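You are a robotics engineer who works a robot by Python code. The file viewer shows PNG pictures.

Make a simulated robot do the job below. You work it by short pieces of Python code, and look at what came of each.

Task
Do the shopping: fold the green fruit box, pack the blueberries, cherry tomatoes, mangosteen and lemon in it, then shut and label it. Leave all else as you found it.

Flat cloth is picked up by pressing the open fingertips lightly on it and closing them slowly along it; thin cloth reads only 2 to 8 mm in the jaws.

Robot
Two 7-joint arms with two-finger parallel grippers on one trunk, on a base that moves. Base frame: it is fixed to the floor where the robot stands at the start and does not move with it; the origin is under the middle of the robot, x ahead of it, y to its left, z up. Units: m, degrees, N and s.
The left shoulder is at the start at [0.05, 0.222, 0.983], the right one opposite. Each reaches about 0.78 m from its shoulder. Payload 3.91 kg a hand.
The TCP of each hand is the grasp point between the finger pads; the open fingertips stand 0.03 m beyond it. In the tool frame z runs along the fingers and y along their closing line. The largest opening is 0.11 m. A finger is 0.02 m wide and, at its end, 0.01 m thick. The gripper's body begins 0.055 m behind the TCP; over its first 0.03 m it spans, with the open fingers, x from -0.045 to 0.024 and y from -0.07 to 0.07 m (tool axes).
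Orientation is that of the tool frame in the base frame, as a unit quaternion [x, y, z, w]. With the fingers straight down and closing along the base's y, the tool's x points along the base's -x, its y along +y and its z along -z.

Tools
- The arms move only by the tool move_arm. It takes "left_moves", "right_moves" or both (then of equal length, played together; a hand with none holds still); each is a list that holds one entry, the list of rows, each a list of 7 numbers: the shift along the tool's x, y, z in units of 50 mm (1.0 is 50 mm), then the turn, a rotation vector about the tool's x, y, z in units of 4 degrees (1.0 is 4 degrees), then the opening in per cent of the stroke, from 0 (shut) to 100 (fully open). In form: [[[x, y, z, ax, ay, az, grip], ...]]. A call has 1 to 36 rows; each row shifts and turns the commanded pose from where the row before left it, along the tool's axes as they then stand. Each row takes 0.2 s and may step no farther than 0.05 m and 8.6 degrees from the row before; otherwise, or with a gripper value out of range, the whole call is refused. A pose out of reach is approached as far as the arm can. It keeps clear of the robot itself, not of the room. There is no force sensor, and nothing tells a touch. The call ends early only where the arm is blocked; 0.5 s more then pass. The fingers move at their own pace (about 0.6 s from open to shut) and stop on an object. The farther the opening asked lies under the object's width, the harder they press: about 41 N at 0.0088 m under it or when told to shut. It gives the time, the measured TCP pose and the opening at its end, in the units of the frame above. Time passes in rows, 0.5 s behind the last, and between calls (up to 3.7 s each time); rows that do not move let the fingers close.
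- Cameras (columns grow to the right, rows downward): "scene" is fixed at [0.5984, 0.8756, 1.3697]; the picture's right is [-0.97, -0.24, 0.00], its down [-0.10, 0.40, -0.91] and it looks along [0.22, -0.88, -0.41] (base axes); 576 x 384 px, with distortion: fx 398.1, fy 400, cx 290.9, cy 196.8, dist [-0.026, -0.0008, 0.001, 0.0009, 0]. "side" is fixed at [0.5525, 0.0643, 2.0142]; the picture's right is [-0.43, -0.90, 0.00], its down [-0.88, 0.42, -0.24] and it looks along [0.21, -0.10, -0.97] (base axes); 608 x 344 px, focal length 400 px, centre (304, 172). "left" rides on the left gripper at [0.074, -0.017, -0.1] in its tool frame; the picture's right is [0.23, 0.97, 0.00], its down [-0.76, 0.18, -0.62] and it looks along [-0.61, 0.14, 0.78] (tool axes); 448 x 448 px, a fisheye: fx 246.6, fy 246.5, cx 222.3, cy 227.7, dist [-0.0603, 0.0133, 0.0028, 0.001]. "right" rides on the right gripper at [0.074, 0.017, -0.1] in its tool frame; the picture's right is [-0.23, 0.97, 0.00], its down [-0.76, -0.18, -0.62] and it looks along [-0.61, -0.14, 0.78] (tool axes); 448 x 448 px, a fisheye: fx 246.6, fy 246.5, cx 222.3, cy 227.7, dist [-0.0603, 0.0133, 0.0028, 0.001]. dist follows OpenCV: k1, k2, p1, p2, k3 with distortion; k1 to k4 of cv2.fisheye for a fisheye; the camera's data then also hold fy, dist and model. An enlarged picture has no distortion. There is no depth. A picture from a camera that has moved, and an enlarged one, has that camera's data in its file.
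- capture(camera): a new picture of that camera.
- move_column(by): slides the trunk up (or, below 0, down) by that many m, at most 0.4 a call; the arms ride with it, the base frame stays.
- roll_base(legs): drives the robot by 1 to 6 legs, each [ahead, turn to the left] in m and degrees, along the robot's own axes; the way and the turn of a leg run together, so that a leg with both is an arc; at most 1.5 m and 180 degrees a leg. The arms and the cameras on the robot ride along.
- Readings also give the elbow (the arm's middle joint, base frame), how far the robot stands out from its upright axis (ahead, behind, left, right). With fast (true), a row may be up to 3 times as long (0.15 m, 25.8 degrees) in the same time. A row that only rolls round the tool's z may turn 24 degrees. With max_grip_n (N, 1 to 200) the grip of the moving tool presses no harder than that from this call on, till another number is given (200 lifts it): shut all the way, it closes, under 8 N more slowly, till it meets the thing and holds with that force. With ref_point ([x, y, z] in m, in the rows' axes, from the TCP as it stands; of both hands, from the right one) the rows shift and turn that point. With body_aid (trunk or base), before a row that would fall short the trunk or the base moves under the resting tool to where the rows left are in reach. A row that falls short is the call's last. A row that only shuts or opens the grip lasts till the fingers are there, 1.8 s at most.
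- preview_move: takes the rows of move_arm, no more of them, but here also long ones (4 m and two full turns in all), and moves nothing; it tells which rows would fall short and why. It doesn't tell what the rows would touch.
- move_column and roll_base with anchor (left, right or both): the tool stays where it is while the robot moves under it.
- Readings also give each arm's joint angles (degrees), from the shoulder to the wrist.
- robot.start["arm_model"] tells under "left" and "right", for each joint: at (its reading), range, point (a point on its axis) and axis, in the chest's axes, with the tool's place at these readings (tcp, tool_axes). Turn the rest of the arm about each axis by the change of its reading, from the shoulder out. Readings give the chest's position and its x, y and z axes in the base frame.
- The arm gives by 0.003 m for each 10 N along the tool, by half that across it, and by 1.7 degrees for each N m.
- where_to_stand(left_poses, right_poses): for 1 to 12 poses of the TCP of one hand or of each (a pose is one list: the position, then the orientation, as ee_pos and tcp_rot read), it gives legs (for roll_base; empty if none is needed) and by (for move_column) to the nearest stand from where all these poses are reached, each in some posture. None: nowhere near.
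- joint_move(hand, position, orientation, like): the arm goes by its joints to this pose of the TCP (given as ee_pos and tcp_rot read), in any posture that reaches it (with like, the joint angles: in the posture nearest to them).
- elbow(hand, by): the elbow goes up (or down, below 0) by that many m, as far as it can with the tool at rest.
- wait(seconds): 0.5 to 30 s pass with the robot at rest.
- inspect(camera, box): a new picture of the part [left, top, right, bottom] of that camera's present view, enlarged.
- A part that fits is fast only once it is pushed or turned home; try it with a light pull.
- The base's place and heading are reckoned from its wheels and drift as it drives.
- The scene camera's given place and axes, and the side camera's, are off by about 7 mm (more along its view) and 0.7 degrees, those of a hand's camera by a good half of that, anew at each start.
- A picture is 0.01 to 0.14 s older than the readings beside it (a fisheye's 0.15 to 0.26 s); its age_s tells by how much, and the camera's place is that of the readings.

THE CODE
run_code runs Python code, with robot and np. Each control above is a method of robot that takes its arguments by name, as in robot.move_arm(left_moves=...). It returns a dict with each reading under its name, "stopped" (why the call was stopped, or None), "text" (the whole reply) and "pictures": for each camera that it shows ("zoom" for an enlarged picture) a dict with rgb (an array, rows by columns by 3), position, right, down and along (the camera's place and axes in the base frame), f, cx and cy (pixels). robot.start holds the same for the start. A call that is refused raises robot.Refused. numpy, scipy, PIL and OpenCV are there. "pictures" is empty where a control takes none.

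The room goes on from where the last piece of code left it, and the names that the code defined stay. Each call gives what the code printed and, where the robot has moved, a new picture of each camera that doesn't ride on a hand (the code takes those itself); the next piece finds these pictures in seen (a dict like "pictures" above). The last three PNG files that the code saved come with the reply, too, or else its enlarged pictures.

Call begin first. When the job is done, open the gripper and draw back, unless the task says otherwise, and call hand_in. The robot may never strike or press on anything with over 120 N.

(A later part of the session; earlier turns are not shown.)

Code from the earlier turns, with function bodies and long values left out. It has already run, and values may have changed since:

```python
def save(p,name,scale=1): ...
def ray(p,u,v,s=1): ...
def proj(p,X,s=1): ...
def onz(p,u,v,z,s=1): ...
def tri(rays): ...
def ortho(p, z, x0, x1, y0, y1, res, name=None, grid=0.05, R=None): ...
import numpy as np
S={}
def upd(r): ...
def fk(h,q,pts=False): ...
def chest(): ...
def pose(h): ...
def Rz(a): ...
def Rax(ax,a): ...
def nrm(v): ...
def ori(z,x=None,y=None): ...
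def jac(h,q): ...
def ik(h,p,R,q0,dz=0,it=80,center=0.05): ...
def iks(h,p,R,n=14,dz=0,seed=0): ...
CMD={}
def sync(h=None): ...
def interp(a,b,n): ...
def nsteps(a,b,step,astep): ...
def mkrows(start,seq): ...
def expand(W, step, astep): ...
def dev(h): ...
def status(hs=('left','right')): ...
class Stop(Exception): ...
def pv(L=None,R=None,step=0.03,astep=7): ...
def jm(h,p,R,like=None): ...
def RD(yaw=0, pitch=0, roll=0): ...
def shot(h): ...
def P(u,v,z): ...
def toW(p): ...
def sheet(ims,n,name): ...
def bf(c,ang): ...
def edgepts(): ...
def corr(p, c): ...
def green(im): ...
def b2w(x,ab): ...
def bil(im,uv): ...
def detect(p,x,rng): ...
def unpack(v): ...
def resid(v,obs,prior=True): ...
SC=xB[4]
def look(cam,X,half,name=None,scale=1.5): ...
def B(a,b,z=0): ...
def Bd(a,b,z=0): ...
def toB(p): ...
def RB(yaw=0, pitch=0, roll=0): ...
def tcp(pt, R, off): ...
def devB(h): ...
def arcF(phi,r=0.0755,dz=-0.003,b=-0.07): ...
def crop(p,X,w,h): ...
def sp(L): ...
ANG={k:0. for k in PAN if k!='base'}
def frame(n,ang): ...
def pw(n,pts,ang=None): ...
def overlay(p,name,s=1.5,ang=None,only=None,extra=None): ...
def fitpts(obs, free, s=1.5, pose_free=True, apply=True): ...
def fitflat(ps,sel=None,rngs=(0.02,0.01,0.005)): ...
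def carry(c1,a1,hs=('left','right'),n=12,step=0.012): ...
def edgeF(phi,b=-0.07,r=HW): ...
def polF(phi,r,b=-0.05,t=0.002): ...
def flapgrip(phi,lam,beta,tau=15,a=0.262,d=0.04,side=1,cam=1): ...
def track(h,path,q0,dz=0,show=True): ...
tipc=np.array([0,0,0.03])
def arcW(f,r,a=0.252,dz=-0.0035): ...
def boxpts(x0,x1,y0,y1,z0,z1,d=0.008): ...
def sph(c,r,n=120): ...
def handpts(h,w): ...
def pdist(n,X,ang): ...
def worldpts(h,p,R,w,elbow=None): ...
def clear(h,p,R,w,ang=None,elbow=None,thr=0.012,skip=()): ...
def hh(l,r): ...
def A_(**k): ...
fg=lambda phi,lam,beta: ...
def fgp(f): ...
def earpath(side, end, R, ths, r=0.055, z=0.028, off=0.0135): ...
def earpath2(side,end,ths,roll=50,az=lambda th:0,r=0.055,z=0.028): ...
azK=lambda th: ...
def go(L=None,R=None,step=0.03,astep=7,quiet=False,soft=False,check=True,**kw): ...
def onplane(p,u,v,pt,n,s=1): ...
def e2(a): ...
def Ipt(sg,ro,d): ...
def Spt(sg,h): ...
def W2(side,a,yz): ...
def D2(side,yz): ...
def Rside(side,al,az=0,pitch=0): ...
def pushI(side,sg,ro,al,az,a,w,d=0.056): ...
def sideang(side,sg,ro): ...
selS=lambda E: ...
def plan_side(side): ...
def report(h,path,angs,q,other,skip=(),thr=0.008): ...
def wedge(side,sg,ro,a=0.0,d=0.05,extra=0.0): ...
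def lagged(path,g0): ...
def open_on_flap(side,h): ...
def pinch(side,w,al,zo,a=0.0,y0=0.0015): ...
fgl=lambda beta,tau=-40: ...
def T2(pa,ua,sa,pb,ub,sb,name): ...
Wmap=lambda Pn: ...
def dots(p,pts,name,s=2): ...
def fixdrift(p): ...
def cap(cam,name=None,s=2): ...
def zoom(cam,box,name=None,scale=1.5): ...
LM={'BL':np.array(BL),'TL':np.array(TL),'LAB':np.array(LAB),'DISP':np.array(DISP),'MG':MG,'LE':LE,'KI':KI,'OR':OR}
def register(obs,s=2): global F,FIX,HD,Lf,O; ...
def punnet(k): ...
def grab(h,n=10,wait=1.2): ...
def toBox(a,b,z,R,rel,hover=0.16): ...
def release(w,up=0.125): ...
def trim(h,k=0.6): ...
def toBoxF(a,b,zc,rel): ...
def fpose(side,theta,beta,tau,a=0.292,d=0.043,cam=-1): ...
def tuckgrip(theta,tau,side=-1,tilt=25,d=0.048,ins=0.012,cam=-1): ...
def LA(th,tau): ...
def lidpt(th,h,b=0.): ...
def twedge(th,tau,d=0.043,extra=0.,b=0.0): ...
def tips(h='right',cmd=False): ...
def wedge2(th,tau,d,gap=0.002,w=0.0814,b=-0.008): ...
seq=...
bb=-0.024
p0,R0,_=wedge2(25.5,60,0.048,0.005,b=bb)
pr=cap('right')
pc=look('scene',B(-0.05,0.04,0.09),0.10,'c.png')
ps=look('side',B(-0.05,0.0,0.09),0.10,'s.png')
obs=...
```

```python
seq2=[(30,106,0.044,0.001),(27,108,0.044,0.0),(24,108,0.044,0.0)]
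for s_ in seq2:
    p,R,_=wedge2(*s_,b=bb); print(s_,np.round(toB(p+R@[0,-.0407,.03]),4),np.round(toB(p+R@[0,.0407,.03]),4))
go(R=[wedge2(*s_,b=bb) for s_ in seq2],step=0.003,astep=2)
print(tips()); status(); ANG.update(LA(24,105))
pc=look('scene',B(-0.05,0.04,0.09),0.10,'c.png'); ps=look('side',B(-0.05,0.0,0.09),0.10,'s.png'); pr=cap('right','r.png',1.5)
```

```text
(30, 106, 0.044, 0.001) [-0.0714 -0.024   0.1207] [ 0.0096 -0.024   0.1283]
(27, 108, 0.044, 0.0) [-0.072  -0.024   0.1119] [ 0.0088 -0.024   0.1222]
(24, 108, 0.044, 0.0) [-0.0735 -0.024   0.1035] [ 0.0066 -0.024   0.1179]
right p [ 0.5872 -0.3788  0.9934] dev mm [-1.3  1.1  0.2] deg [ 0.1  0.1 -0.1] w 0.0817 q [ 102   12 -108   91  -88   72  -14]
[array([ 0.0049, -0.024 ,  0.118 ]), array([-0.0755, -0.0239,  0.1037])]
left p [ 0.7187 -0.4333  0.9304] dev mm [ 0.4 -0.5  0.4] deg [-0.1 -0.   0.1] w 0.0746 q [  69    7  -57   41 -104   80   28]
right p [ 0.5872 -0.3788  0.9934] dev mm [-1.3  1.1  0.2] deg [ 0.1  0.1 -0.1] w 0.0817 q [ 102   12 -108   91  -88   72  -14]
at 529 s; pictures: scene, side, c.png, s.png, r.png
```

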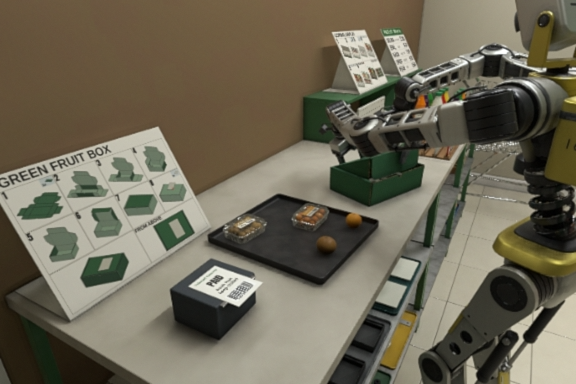

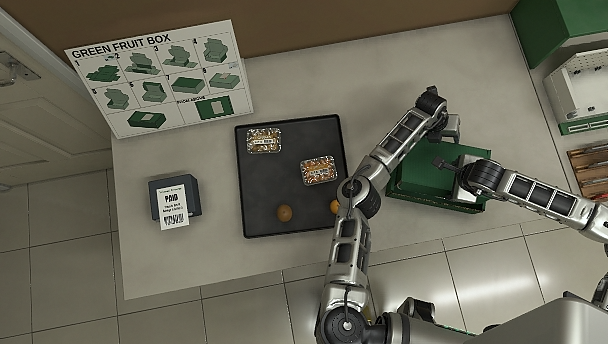

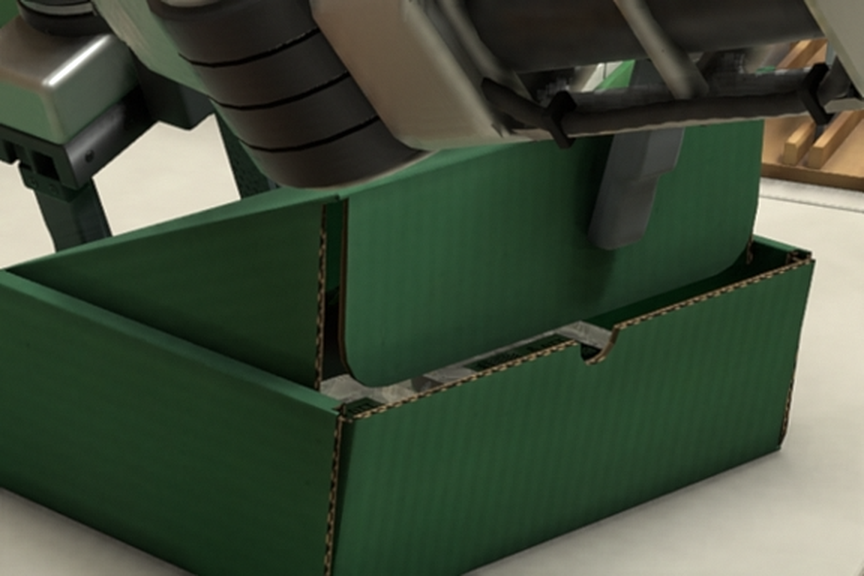

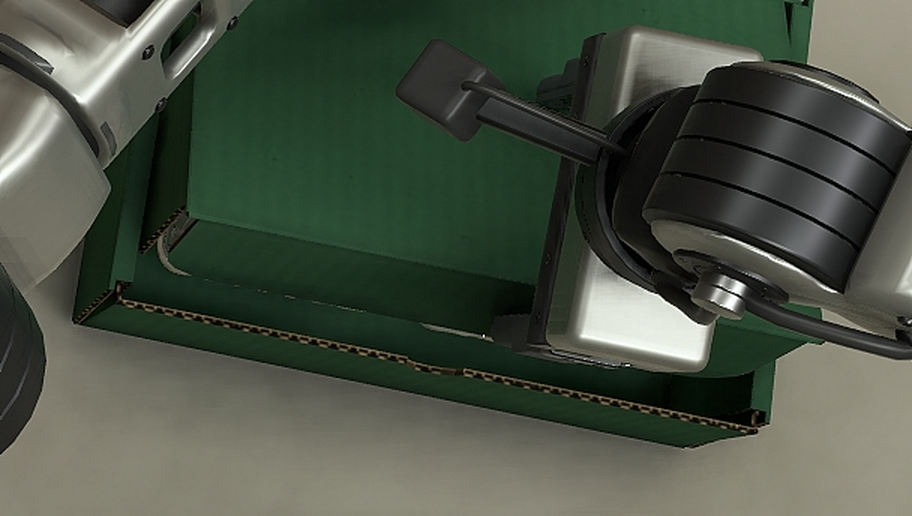

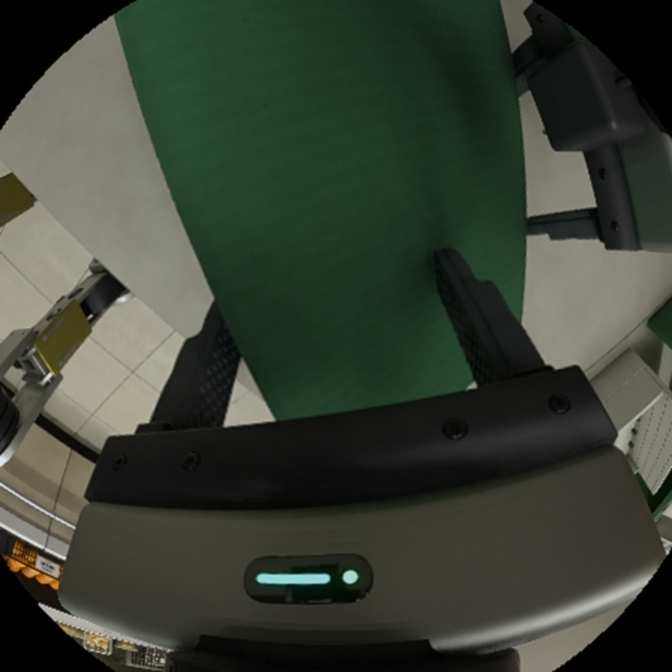

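```python
go(R=[wedge2(21,104,0.044,0.0,b=bb),wedge2(18,99,0.044,0.0,b=bb)],step=0.003,astep=2)
print(tips()); status(); ANG.update(LA(18,99))
pc=look('scene',B(-0.05,0.04,0.09),0.10,'c.png'); ps=look('side',B(-0.05,0.0,0.09),0.10,'s.png')
```

```text
right p [ 0.578  -0.3724  0.9802] dev mm [-0.1 -0.8 -0.9] deg [ 0.   0.1 -0.1] w 0.0819 q [ 103   13 -111   99  -98   68   -4]
[array([-0.0037, -0.0248,  0.1106]), array([-0.082 , -0.0247,  0.0865])]
left p [ 0.7188 -0.4334  0.9304] dev mm [ 0.5 -0.6  0.4] deg [-0.1 -0.   0.1] w 0.0749 q [  69    7  -57   41 -104   80   28]
right p [ 0.578  -0.3724  0.9802] dev mm [-0.1 -0.8 -0.9] deg [ 0.   0.1 -0.1] w 0.0819 q [ 103   13 -111   99  -98   68   -4]
at 531 s; pictures: scene, side, c.png, s.png
```

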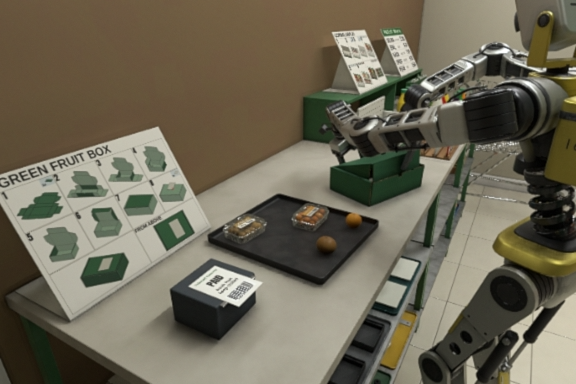

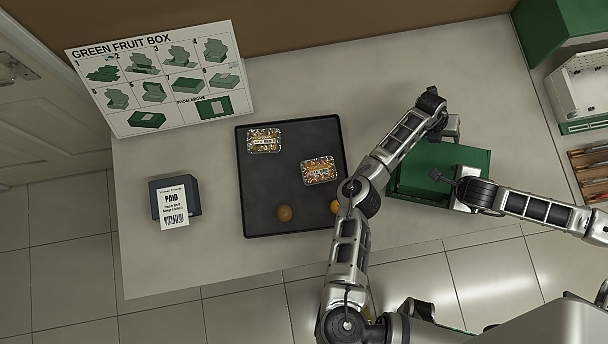

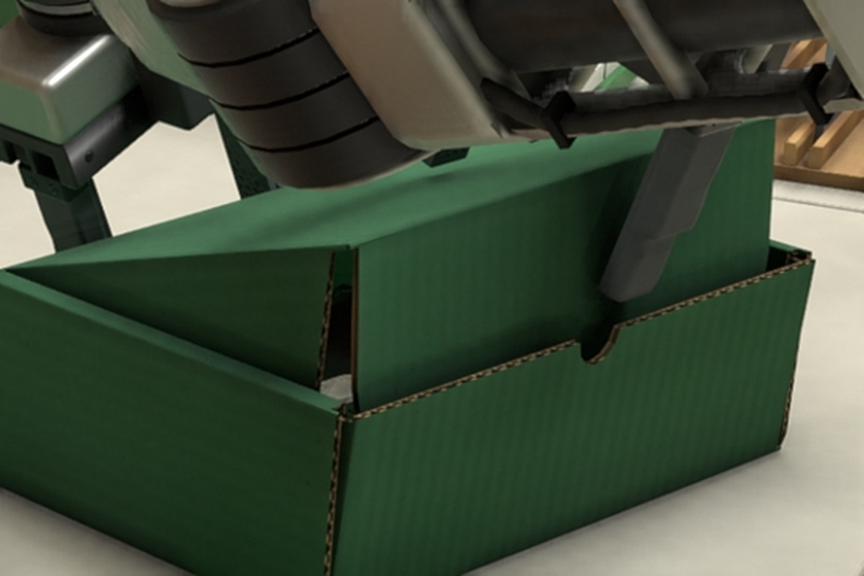

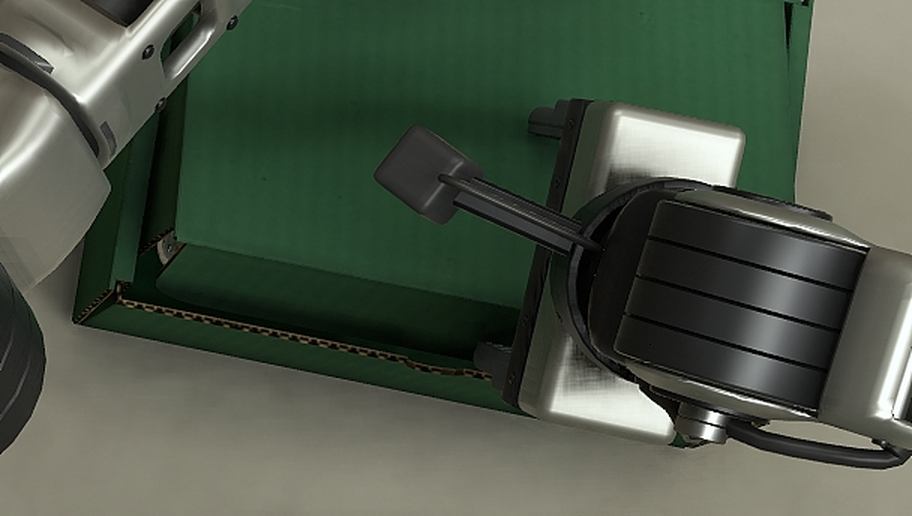

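```python
Rp=RB(-90,0,0); 
# check: tool y along +a
print(np.round([Rp[:,1]@Bd(1,0),Rp[:,0]@Bd(0,1)],2))
Rp=Rax(Bd(0,1),-8)@Rp if False else Rp
def upper(a,z,b=-0.015,R=Rp,w=0.1098): return tcp(B(a,b,z),R,np.array([0,w/2+0.005,0.03]))
pR,RR=CMD['right']
go(R=[(pR-RR[:,1]*0.014+np.array([0,0,0.008]),RR,None)],step=0.004,quiet=True)
go(R=[(None,None,100)],quiet=True); robot.wait(seconds=0.5)
Rp=RB(-90,10,0) if abs(RB(-90,10,0)[:,2]@Bd(1,0))>0.1 else RB(-90,0,0)
print(np.round(Rp[:,2]@Bd(1,0),2))
go(R=[(upper(-0.04,0.135,R=Rp),Rp,100)],step=0.01,astep=3); trim('right')
print(tips())
pc=look('scene',B(-0.03,0.02,0.08),0.13,'c.png')
```

```text
[1. 1.]
0.17
right p [ 0.5432 -0.333   1.006 ] dev mm [ 0.2 -0.9 -1.1] deg [-0.3 -0.3 -0. ] w 0.11 q [ 106   13 -108  105  -89   72   -2]
[array([-0.044 , -0.0156,  0.1334]), array([-0.1521, -0.0156,  0.1136])]
at 534 s; pictures: scene, side, c.png
```

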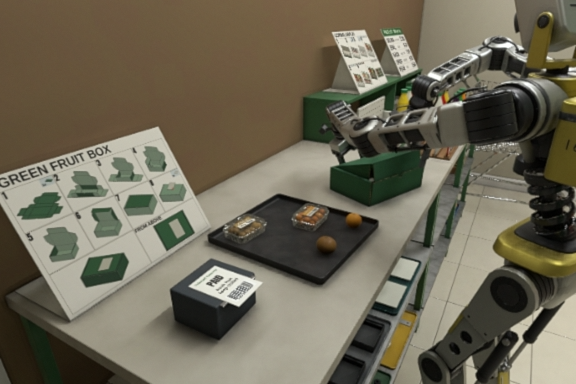

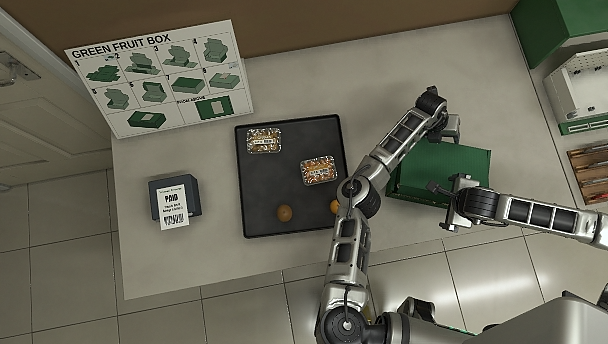

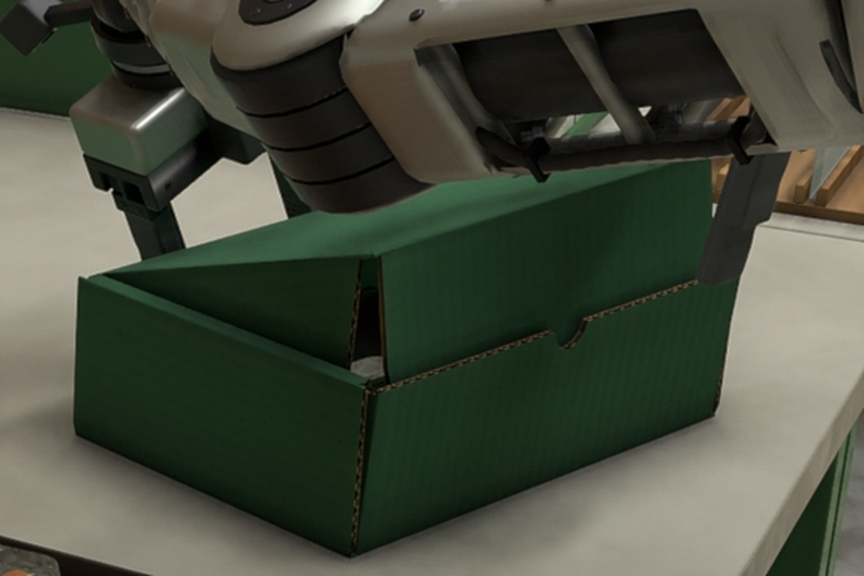

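```python
def dB(h):
    d=pose(h)[0]-CMD[h][0]; return np.round(1000*np.array([d@Bd(1,0),d@Bd(0,1),d[2]]),1)
for a,z in [(-0.041,0.121),(-0.043,0.112),(-0.044,0.104),(-0.045,0.097),(-0.046,0.091)]:
    go(R=[(upper(a,z,R=Rp),Rp,None)],step=0.004,quiet=True); d=dB('right'); print(a,z,d,dB('left'))
    if d[2]>3.5: break
pc=look('scene',B(-0.03,0.02,0.06),0.13,'c.png')
```

```text
-0.041 0.121 [0.2 0.1 0.1] [ 0.6 -0.2 -0. ]
-0.043 0.112 [-1.4  0.5 -0.3] [-0.1 -1.5 -0.5]
-0.044 0.104 [-2.2  0.8  0.3] [-0.3 -1.3 -0.3]
-0.045 0.097 [-0.7  0.9  1.1] [-0.2 -1.2 -0.3]
-0.046 0.091 [-1.4  0.2  1.8] [-0.3 -1.3 -0.3]
at 539 s; pictures: scene, side, c.png
```

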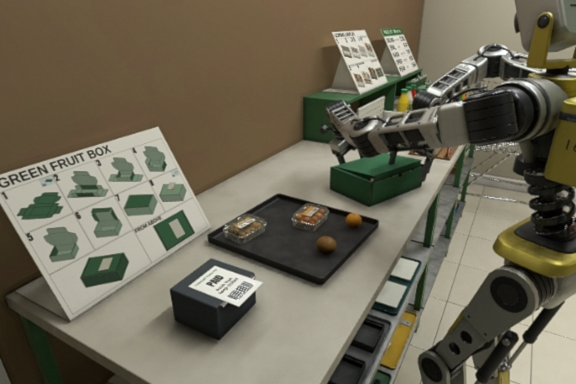

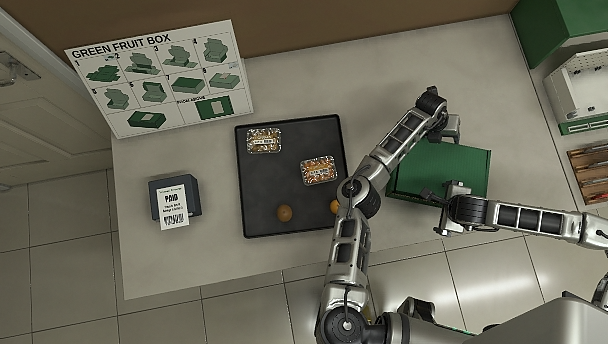

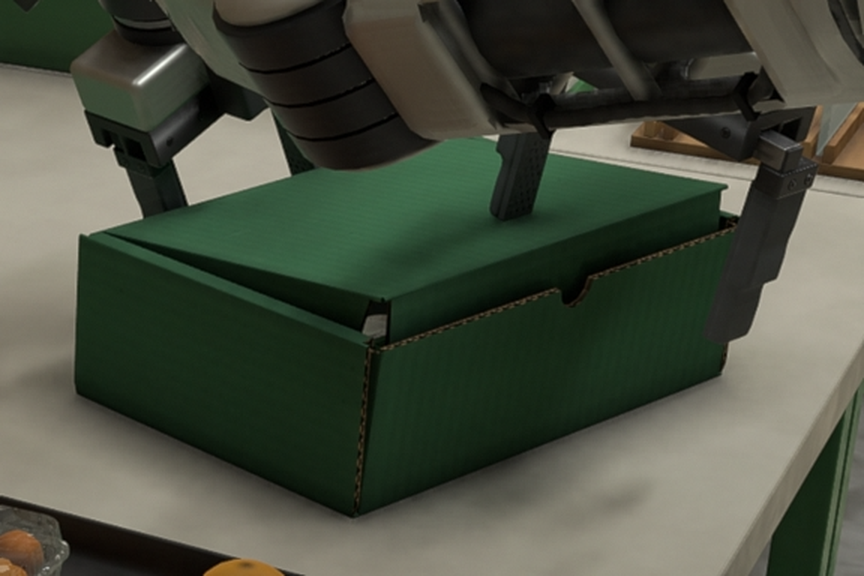

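```python
for a,z in [(-0.046,0.087),(-0.046,0.083),(-0.046,0.080),(-0.046,0.0775)]:
    go(R=[(upper(a,z,R=Rp),Rp,None)],step=0.002,quiet=True); d=dB('right'); print(a,z,d,dB('left'))
    if d[2]>4: break
print(tips())
pc=look('scene',B(-0.03,0.02,0.06),0.13,'c.png')
```

```text
-0.046 0.087 [0.1 0.9 0.1] [-0.2 -1.1 -0.3]
-0.046 0.083 [-0.5  1.4  0.9] [-0.2 -1.2 -0.3]
-0.046 0.08 [ 0.9  1.3 -0.6] [-0.2 -1.2 -0.4]
-0.046 0.0775 [ 0.   1.7 -0.7] [-0.2 -1.2 -0.3]
[array([-0.0506, -0.0136,  0.0766]), array([-0.1587, -0.0132,  0.0563])]
at 542 s; pictures: scene, side, c.png
```

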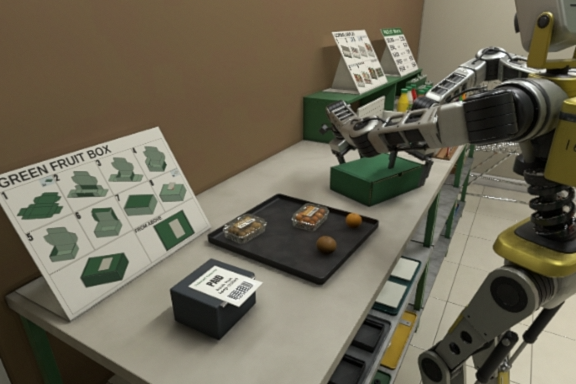

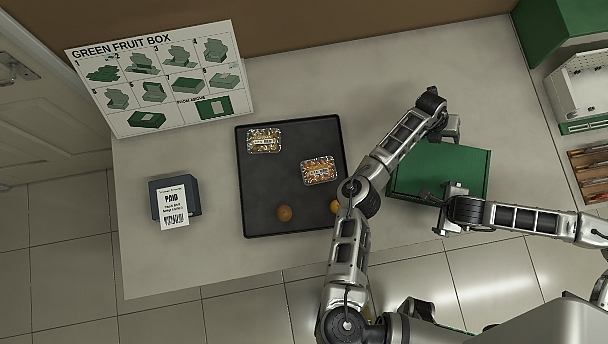

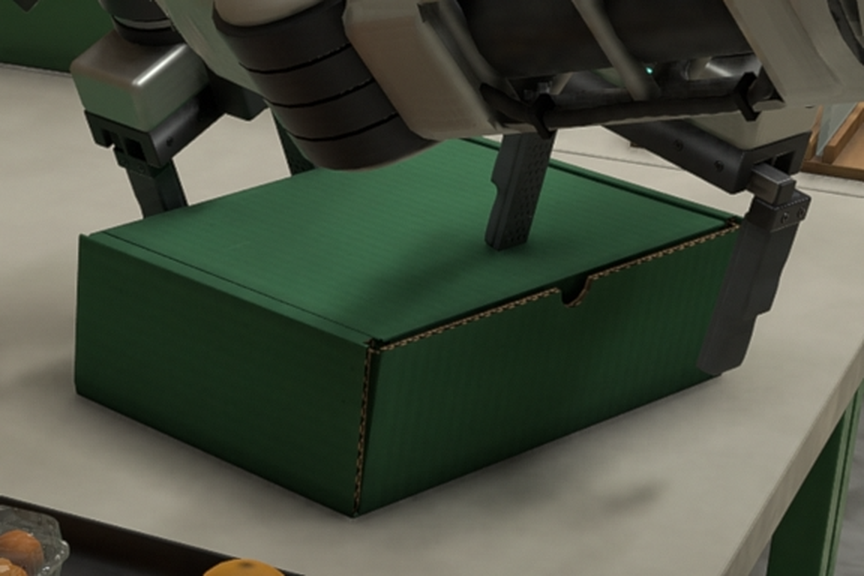

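```python
go(R=[(upper(-0.046,0.076,R=Rp),Rp,None)],step=0.002,quiet=True); print(dB('right'),tips())
go(R=[(upper(-0.046,0.09,R=Rp),Rp,None)],step=0.003,quiet=True)
go(R=[(upper(-0.06,0.14,b=-0.06,R=Rp),Rp,None)],step=0.015)
robot.wait(seconds=2)
pc=look('scene',B(-0.0,0.02,0.05),0.13,'c.png'); pr=cap('right','r.png'); ps=look('side',B(0,0.0,0.08),0.12,'s.png')
```

```text
[0.6 1.4 1.1] [array([-0.05  , -0.0139,  0.0769]), array([-0.1581, -0.0135,  0.0566])]
right p [ 0.4985 -0.3538  1.0125] dev mm [-0.8  1.   0.4] deg [-0.2 -0.3  0.2] w 0.11 q [ 108   22 -108  115  -90   73    0]
at 547 s; pictures: scene, side, c.png, r.png, s.png
```

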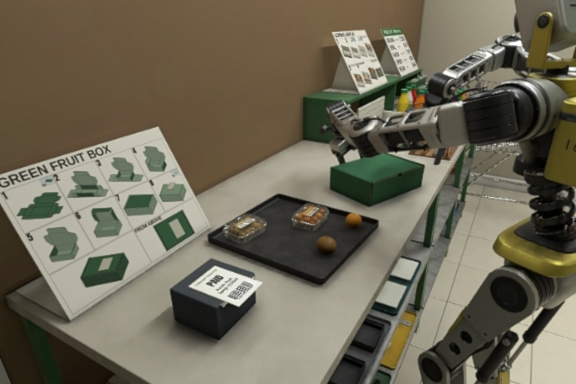

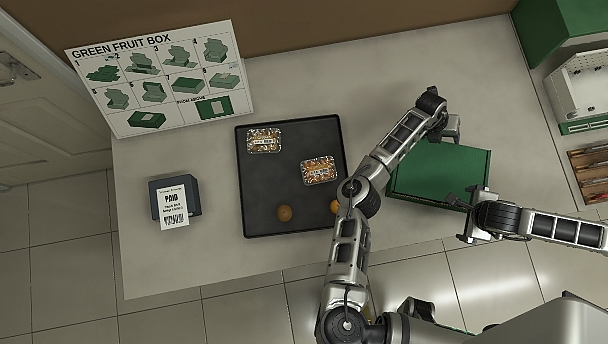

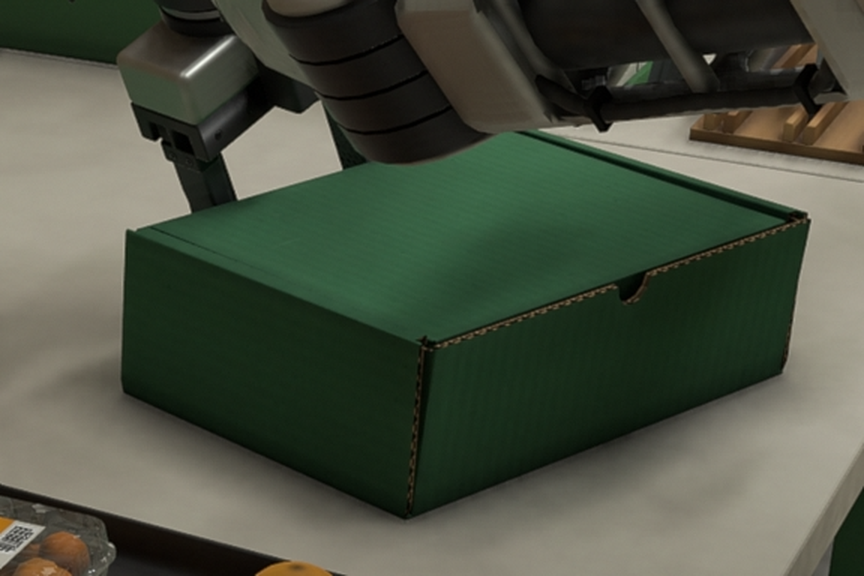

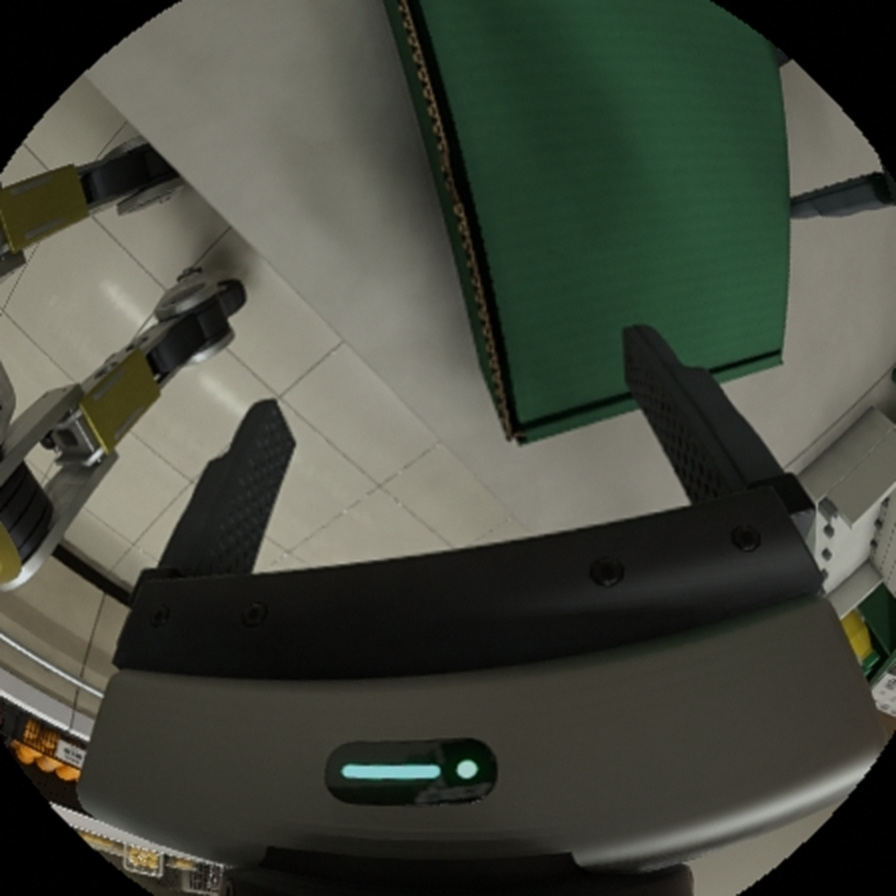

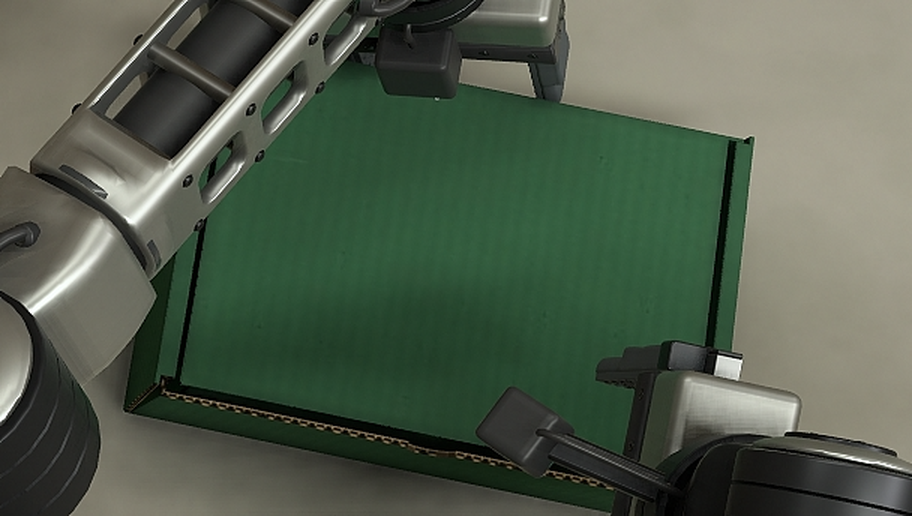

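```python
pL,RL=CMD['left']
go(L=[(pL+Bd(0.008,0),RL,None)],step=0.004,quiet=True)
go(L=[(pL+Bd(0.008,0.03)+np.array([0,0,0.06]),RL,None),(B(0.08,0.13,0.19),RB(-165,0,-25),None),(B(0.0,0.22,0.22),RB(-120,0,-25),None)])
z1=zoom('side',[185,60,255,125],'z1.png',1.6); z2=zoom('scene',[130,170,215,275],'z2.png',1.6); z3=zoom('scene',[160,245,280,345],'z3.png',1.6)
```

```text
left p [ 0.7716 -0.2118  1.0714] dev mm [ 0.5  1.7 -1.6] deg [-0.1  0.1  0.2] w 0.0749 q [ 64  47 -42  87 -89 102  98]
at 551 s; pictures: scene, side, z1.png, z2.png, z3.png
```

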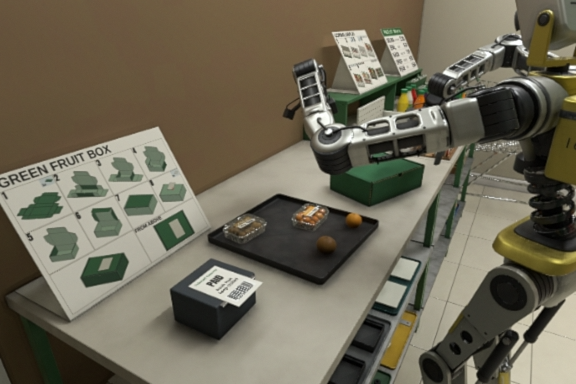

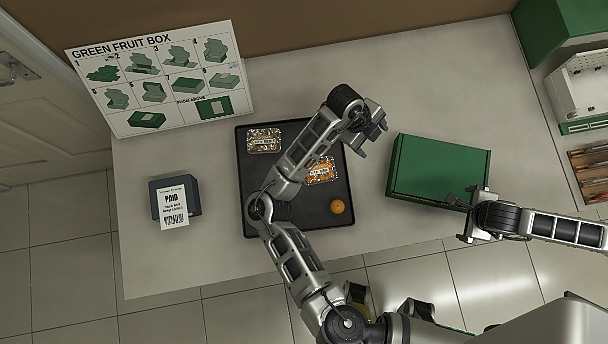

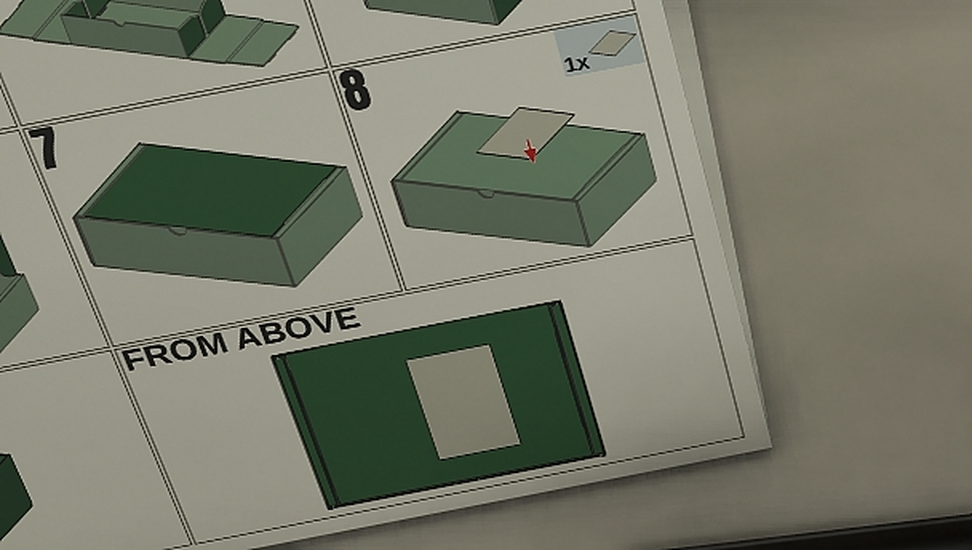

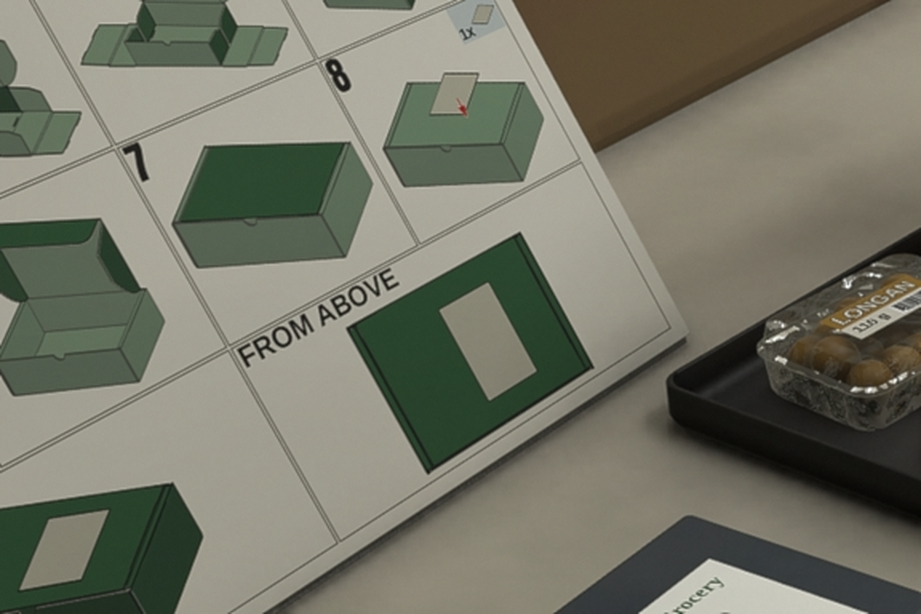

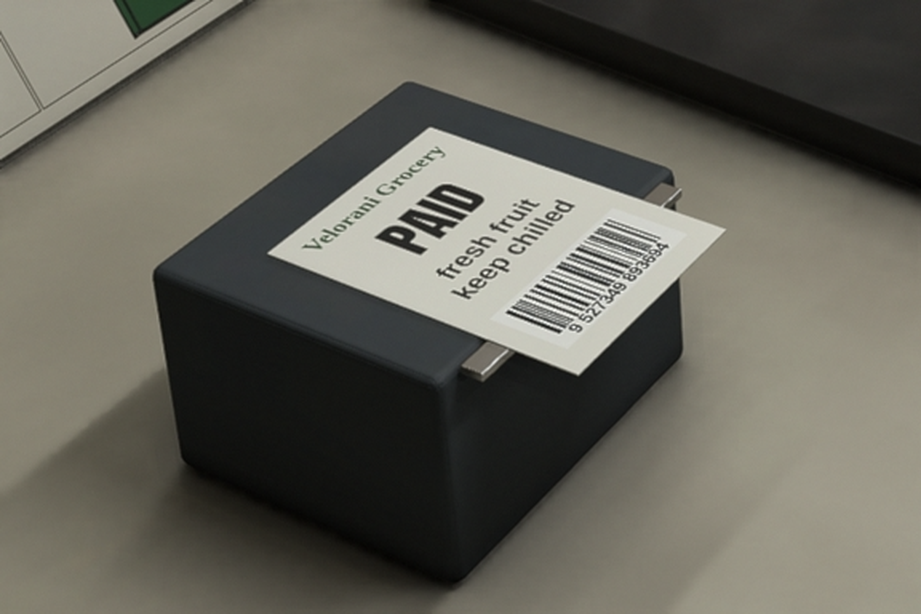

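```python
import cv2
def hom(src,dst,pts): 
    H=cv2.getPerspectiveTransform(np.float32(src),np.float32(dst)); return cv2.perspectiveTransform(np.float32([pts]),H)[0]
dst=[(0.088,0.131),(0.088,-0.131),(-0.088,-0.131),(-0.088,0.131)]
l1=hom([(272,355),(560,301),(605,455),(329,510)],dst,[(407,360),(490,344),(521,444),(440,460)]); print(np.round(l1,4),l1.mean(0))
l2=hom([(347,328),(520,232),(594,367),(429,474)],dst,[(440,310),(487,283),(537,371),(490,400)]); print(np.round(l2,4),l2.mean(0))
z1=zoom('side',[118,100,178,138],'z1.png',1.6); z2=zoom('scene',[70,240,140,298],'z2.png',1.6); z3=zoom('side',[188,90,240,125],'z3.png',1.6); status(); print(np.round(toW(np.array(S['left_elbow'])),3))
```

```text
[[ 0.0565  0.0182]
 [ 0.0568 -0.0582]
 [-0.0572 -0.058 ]
 [-0.0573  0.0186]] [-0.0003 -0.0198]
[[ 0.0562  0.0172]
 [ 0.0563 -0.0556]
 [-0.0568 -0.0574]
 [-0.0562  0.0172]] [-0.0001 -0.0196]
left p [ 0.7716 -0.2118  1.0714] dev mm [ 0.5  1.7 -1.6] deg [-0.1  0.1  0.2] w 0.0749 q [ 64  47 -42  87 -89 102  98]
right p [ 0.4982 -0.3539  1.0113] dev mm [-1.1  0.9 -0.8] deg [-0.  -0.3  0.1] w 0.11 q [ 108   22 -109  115  -91   72    0]
[0.433 0.58  1.123]
at 551 s; pictures: z1.png, z2.png, z3.png
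```

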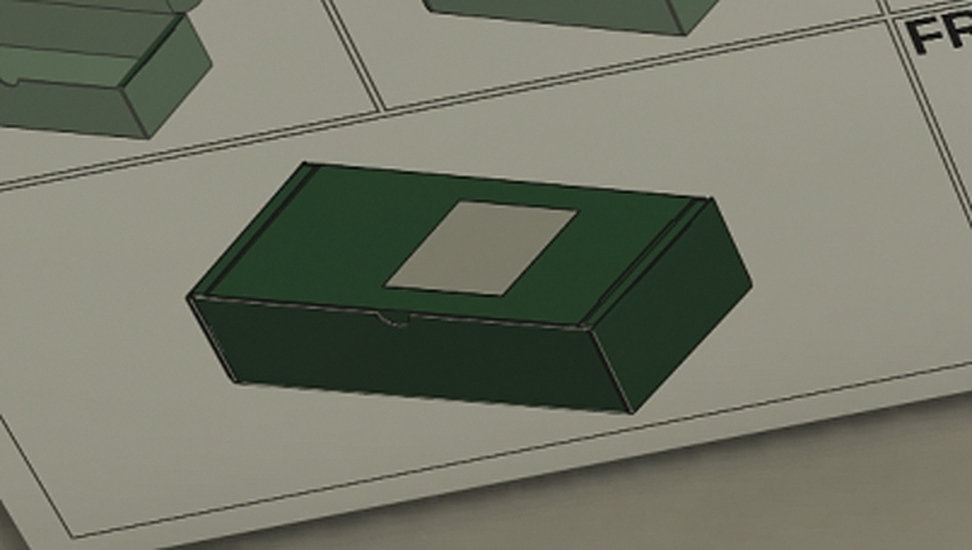

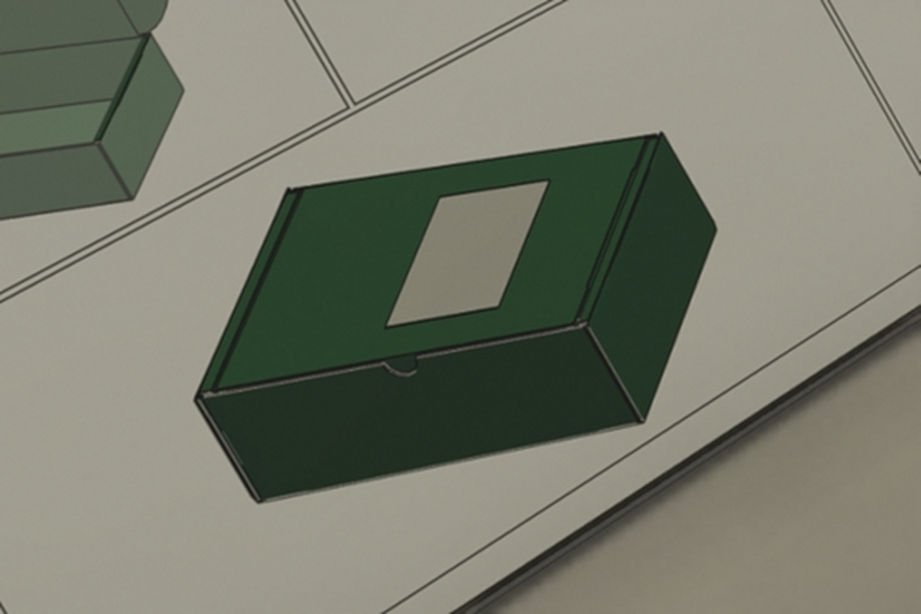

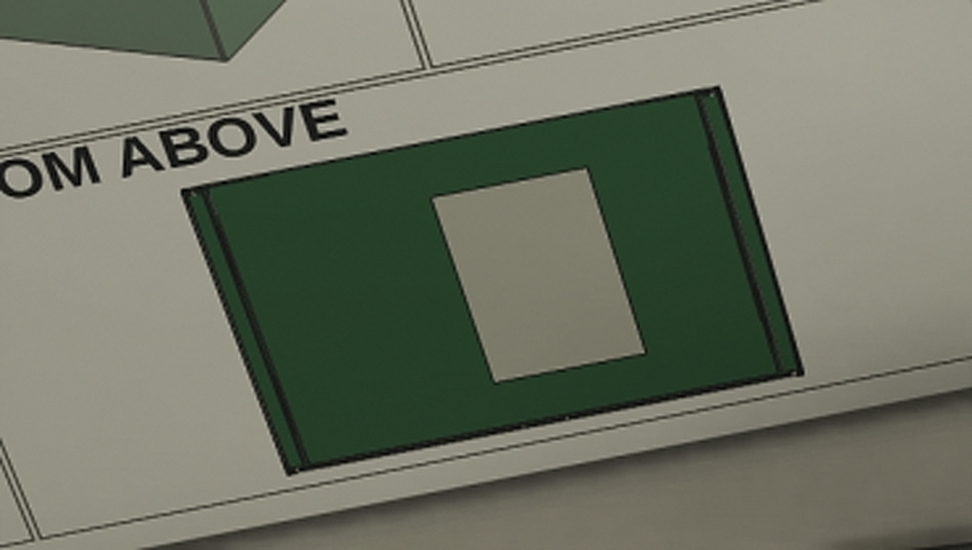

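```python
def RH(fwd,pitch,side):
    # horizontal hand pointing along fwd, pitched down; side=+1: camera on the left, -1: on the right
    fwd=np.array(fwd,float); fwd/=np.linalg.norm(fwd); z=fwd*np.cos(np.radians(pitch))-np.array([0,0,1.])*np.sin(np.radians(pitch))
    x=side*np.cross([0,0,1.],fwd); return np.stack([x,np.cross(z,x),z],1)
U=P(1,0,0)-P(0,0,0); V=P(0,1,0)-P(0,0,0)
print(S['robot x, y, heading'],S['chest position'],S['trunk travel left (down, up)'],S['stands out'])
for side in (1,-1):
    R=RH(U,6,side); p=tcp(P(0.483,0.845,0.925),R,tipc)
    for dz in (0,-0.1,-0.2):
        r=iks('left',p,R,dz=dz); print('grasp',side,dz,r if r is None else [ (np.round(x[0]).astype(int) if hasattr(x[0],'__len__') else x) for x in r][:3])
```

```text
[0.2372, -0.0698, -41.4] [0.2394, -0.0732, 1.2029] [-0.443, 0.039] [0.551, 0.293, 0.504, 0.379]
grasp 1 0 [array([-28,  15,  79,  85, -70,  51,   9]), array([ -5,  14,  99,  85, -96,  74,  12]), array([  21,   98, -120,   85,  -69,  -88,  105])]
grasp 1 -0.1 [array([ -8,  19,  98,  98, -99,  75,  31]), array([ -11,   18,   97,   98,   83,  -72, -149]), array([-51,  21,  75,  98, -56,  34,  20])]
grasp 1 -0.2 [array([ -11,   29,  100,  105, -102,   79,   48]), array([  -9,   29,  101,  105,   77,  -81, -132]), array([-41,  26,  93, 105, -82,  52,  49])]
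grasp -1 0 [array([-24,  14,  82,  85, 105, -55,  10]), array([   5,   97, -107,   85,  -66,  -90,  -74]), array([ 103,  138, -140,   85,   49,   40,  114])]
grasp -1 -0.1 [array([-32,  18,  85,  98, 101, -52,  31]), array([  35,  122, -118,   98,  -84,  -71,  -74]), array([ -17,   18,   93,   98,  -92,   66, -148])]
grasp -1 -0.2 [array([ -19,   28,   99,  105,  -97,   72, -130]), array([-32,  26,  95, 105,  92, -60,  50]), array([  43,  141, -107,  105,  -98,  -52,  -63])]
at 551 s; pictures: none, as the robot has not moved
```

```python
am=robot.start['arm_model']['left']; 
try: print([j['range'] for j in am['joints']])
except Exception as e: print(am)
hd=np.radians(S['robot x, y, heading'][2]); fw=np.array([np.cos(hd),np.sin(hd),0])
def gpose(side,pitch=6,u=0.483,z=0.925,v=0.845): R=RH(U,pitch,side); return tcp(P(u,v,z),R,tipc),R
def ppose(side,pitch=10,z=0.097,a=-0.04,b=-0.02): R=RH(Bd(1,0),pitch,side); return tcp(B(a,b,z),R,tipc),R
for back in (0.12,0.2):
  for dz in (0,-0.1):
    for side in (1,-1):
        p,R=gpose(side); p2,R2=ppose(side); sols=iks('left',p+fw*back,R,dz=dz) or []
        for q0 in sols[:3]:
            q=np.array(q0[0] if hasattr(q0[0],'__len__') else q0,float); qs=q.copy(); worst=0; mm=1e9
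            from scipy.spatial.transform import Rotation as Ro, Slerp
            sl=Slerp([0,1],Ro.from_matrix([R,R2]))
            for t in np.linspace(0,1,12):
                pt=p*(1-t)+p2*t+fw*back+np.array([0,0,0.08*min(1,4*t,4*(1-t))]); q,e,m,Pj=ik('left',pt,sl(t).as_matrix(),q,dz=dz); worst=max(worst,e); mm=min(mm,m)
            print(back,dz,side,np.round(qs).astype(int),'->',np.round(q).astype(int),'err %.3f margin %.0f'%(worst,mm))
```

```text
{'at': [124.76, 19.18, -74.2, 87.63, 125.21, -115.17, 81.43], 'range': [[-66.0, 170.0], [-23.0, 147.0], [-147.0, 147.0], [2.0, 144.0], [-164.0, 164.0], [-115.0, 115.0], [-172.0, 172.0]], 'point': [[0.05, 0.1578, 0.0], [0.05, 0.2222, 0.0], [0.1193, 0.2516, 0.0481], [0.283, 0.3018, 0.1683], [0.311, 0.2267, 0.218], [0.3377, 0.0515, 0.3014], [0.3377, 0.0515, 0.2464]], 'axis': [[0.0, -1.0, 0.0], [-0.5701, 0.0, 0.8216], [-0.776, -0.3285, -0.5385], [0.6221, -0.2572, -0.7395], [-0.1364, 0.8945, -0.4258], [-0.9886, -0.1506, 0.0003], [0.0002, 0.0007, 1.0]], 'slides': [False, False, False, False, False, False, False], 'tcp': [0.3377, 0.0514, 0.1114], 'tool_axes': [[-1.0, -0.0015, 0.0002], [-0.0015, 1.0, -0.0007], [-0.0002, -0.0007, -1.0]]}
0.12 0 1 [-23  23  61  85 -74  32  14] -> [   3  -22   -7   88 -163    5   53] err 0.109 margin 1
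0.12 0 1 [  11   13   89   85 -111   67   12] -> [   3  -22   -7   88 -163    5   53] err 0.109 margin 1
0.12 0 1 [-39  32  49  85 -34  18  -9] -> [ 28   3 -54  89 -47 -62 -20] err 0.000 margin 7
0.12 0 -1 [-20  21  64  85 101 -36  16] -> [ 15 -10 -35  89 -58 -46 145] err 0.000 margin 7
0.12 0 -1 [  41   98 -115   85  -71  -65  -85] -> [  76    8 -115   89   -6  -85 -154] err 0.000 margin 3
0.12 0 -1 [-48  39  43  85  13  16 134] -> [ 15 -10 -35  89 -58 -46 145] err 0.000 margin 7
0.12 -0.1 1 [   9   18   85   99 -117   70   33] -> [   6  -22   -7  102 -163   21   55] err 0.147 margin 1
0.12 -0.1 1 [-26  27  68  99 -94  36  44] -> [   6  -22   -7  102 -163   21   55] err 0.147 margin 1
0.12 -0.1 1 [  -5   20   78   99   72  -57 -141] -> [ 36   3 -52 100 -35 -73 -33] err 0.023 margin 1
0.12 -0.1 -1 [ -10   22   75   99 -105   52 -140] -> [   6  -22   -7  102 -163   21 -125] err 0.147 margin 1
0.12 -0.1 -1 [ 21 115 -91  99 -70 -60 -83] -> [ -65  146   53  122   12  -62 -152] err 0.177 margin 1
0.12 -0.1 -1 [  52  117 -107   99  -79  -46  -87] -> [ -65  146   53  122   12  -62 -152] err 0.177 margin 1
0.2 0 1 [-19  31  46  80 -73  19  17] -> [ 42   1 -57  69 -41 -55 -11] err 0.000 margin 20
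0.2 0 1 [-29  41  37  80 -25  10 -17] -> [ 42   1 -57  69 -41 -55 -12] err 0.000 margin 20
0.2 0 1 [  19   14   82   80 -118   59   11] -> [  22  -22   -1   66 -163    1   54] err 0.101 margin 1
0.2 0 -1 [-15  29  50  80 100 -24  20] -> [ 29 -14 -29  69 -58 -40 151] err 0.000 margin 9
0.2 0 -1 [  38   92 -100   80  -68  -54  -91] -> [  75    4 -112   69   -6  -69 -156] err 0.000 margin 5
0.2 0 -1 [-34  45  33  80  19   9 125] -> [ 29 -14 -29  69 -58 -40 151] err 0.000 margin 9
0.2 -0.1 1 [ -22   36   54   94 -106   26   58] -> [  25  -22   -1   80 -163   17   55] err 0.136 margin 1
0.2 -0.1 1 [  17   18   75   94 -125   63   33] -> [  25  -22   -1   80 -163   17   55] err 0.136 margin 1
0.2 -0.1 1 [  -1   25   64   94   64  -47 -136] -> [ 49   3 -55  80 -28 -65 -25] err 0.000 margin 12
0.2 -0.1 -1 [ 49 108 -96  94 -68 -39 -97] -> [ -65  146   52  111   12  -51 -154] err 0.204 margin 1
0.2 -0.1 -1 [  -5   27   62   94 -113   43 -133] -> [  25  -22   -1   80 -163   17 -125] err 0.136 margin 1
0.2 -0.1 -1 [ 16 109 -74  94 -63 -49 -91] -> [ -65  146   52  111   12  -51 -154] err 0.204 margin 1
at 551 s; pictures: none, as the robot has not moved
```

```python
side=1
q=np.array([21,98,-120,85,-69,-88,105.])
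for u,z in [(0.483,0.925),(0.42,0.931),(0.42,1.0),(0.42,1.08)]:
    p,R=gpose(side,6,u,z); q,e,m,Pj=ik('left',p,R,q); print(u,z,np.round(q).astype(int),'%.4f'%e,round(m),[tuple(np.round(toW(x),2)) for x in (Pj[1],Pj[3],Pj[5])],clear('left',p,R,0.03,None,Pj[3],thr=0.04))
qpre=q.copy()
c0=np.array([*S['robot x, y, heading'][:2],0])
def virt(p,R,back,turn):
    # pose expressed as if the robot had stayed where it is
    c1=c0-fw*back; Rt=Rz(-turn); return c0+Rt@(p-c1),Rt@R
for back in (0.15,0.2,0.25):
  for turn in (0,-10,-20,-30):
    p,R=virt(*ppose(side),back,turn); q,e,m,Pj=ik('left',p,R,np.array([70,20,-112,75,-10,-70,24.])); print(back,turn,np.round(q).astype(int),'%.4f'%e,round(m),np.round(Pj[3][2],2))
print(np.round(Rz(10),2))
```

```text
0.483 0.925 [  -3   97 -100   85  -65  -91  106] 0.0000 24 [(np.float64(0.16), np.float64(0.48), np.float64(1.2)), (np.float64(0.29), np.float64(0.75), np.float64(1.22)), (np.float64(0.26), np.float64(0.85), np.float64(0.95))] ['body-table 22']
0.42 0.931 [ -15   95 -100   89  -63 -104  107] 0.0000 11 [(np.float64(0.16), np.float64(0.48), np.float64(1.2)), (np.float64(0.29), np.float64(0.75), np.float64(1.21)), (np.float64(0.2), np.float64(0.85), np.float64(0.95))] ['body-table 28']
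0.42 1.0 [  -5  108 -111   98  -68 -103  109] 0.0000 12 [(np.float64(0.16), np.float64(0.48), np.float64(1.2)), (np.float64(0.29), np.float64(0.74), np.float64(1.28)), (np.float64(0.2), np.float64(0.85), np.float64(1.02))] []
0.42 1.08 [  11  126 -118  106  -80  -92  112] 0.0000 21 [(np.float64(0.16), np.float64(0.48), np.float64(1.2)), (np.float64(0.24), np.float64(0.72), np.float64(1.36)), (np.float64(0.2), np.float64(0.85), np.float64(1.1))] []
0.15 0 [ 53  10 -83  82 -27 -73   2] 0.0000 33 1.03
0.15 -10 [ 51  23 -81  92 -26 -80   4] 0.0000 35 1.03
0.15 -20 [ 49  36 -80 102 -26 -87   7] 0.0000 28 1.04
0.15 -30 [ 45  49 -79 110 -25 -92  12] 0.0000 23 1.06
0.2 0 [ 57   6 -82  69 -25 -64   5] 0.0000 29 1.04
0.2 -10 [ 55  20 -81  81 -24 -72   6] 0.0000 43 1.04
0.2 -20 [ 53  34 -80  92 -22 -78   9] 0.0000 37 1.05
0.2 -30 [ 50  49 -80 101 -21 -84  14] 0.0000 31 1.07
0.25 0 [ 60   0 -81  51 -25 -53   8] 0.0000 23 1.06
0.25 -10 [ 59  16 -81  67 -22 -62   8] 0.0000 39 1.05
0.25 -20 [ 57  32 -80  80 -20 -70  10] 0.0000 45 1.06
0.25 -30 [ 54  47 -80  90 -19 -76  14] 0.0000 39 1.08
[[ 0.98 -0.17  0.  ]
 [ 0.17  0.98  0.  ]
 [ 0.    0.    1.  ]]
at 551 s; pictures: none, as the robot has not moved
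```

```python
pR,RR=CMD['right']
go(R=[(B(-0.06,-0.24,0.21),RR,None)],max_grip_n=200)
r=robot.roll_base(legs=[[-0.2,0]]); upd(r); print(r['stopped']); sync(); status(); print(S['robot x, y, heading'],S['stands out'])
print(list(LM.keys()))
```

```text
right p [ 0.4375 -0.5344  1.0631] dev mm [0.4 1.1 0.1] deg [-0.1 -0.3  0.2] w 0.11 q [ 113   51 -109  109  -86   78  -36]
None
left p [ 0.6186 -0.0766  1.0724] dev mm [0. 0. 0.] deg [0. 0. 0.] w 0.0749 q [ 64  47 -42  87 -89 102  98]
right p [ 0.2879 -0.4004  1.0635] dev mm [0. 0. 0.] deg [0. 0. 0.] w 0.11 q [ 113   51 -109  109  -85   78  -36]
[0.0905, 0.0607, -40.7] [0.551, 0.293, 0.504, 0.511]
['BL', 'TL', 'LAB', 'DISP', 'MG', 'LE', 'KI', 'OR']
at 554 s; pictures: scene, side
```

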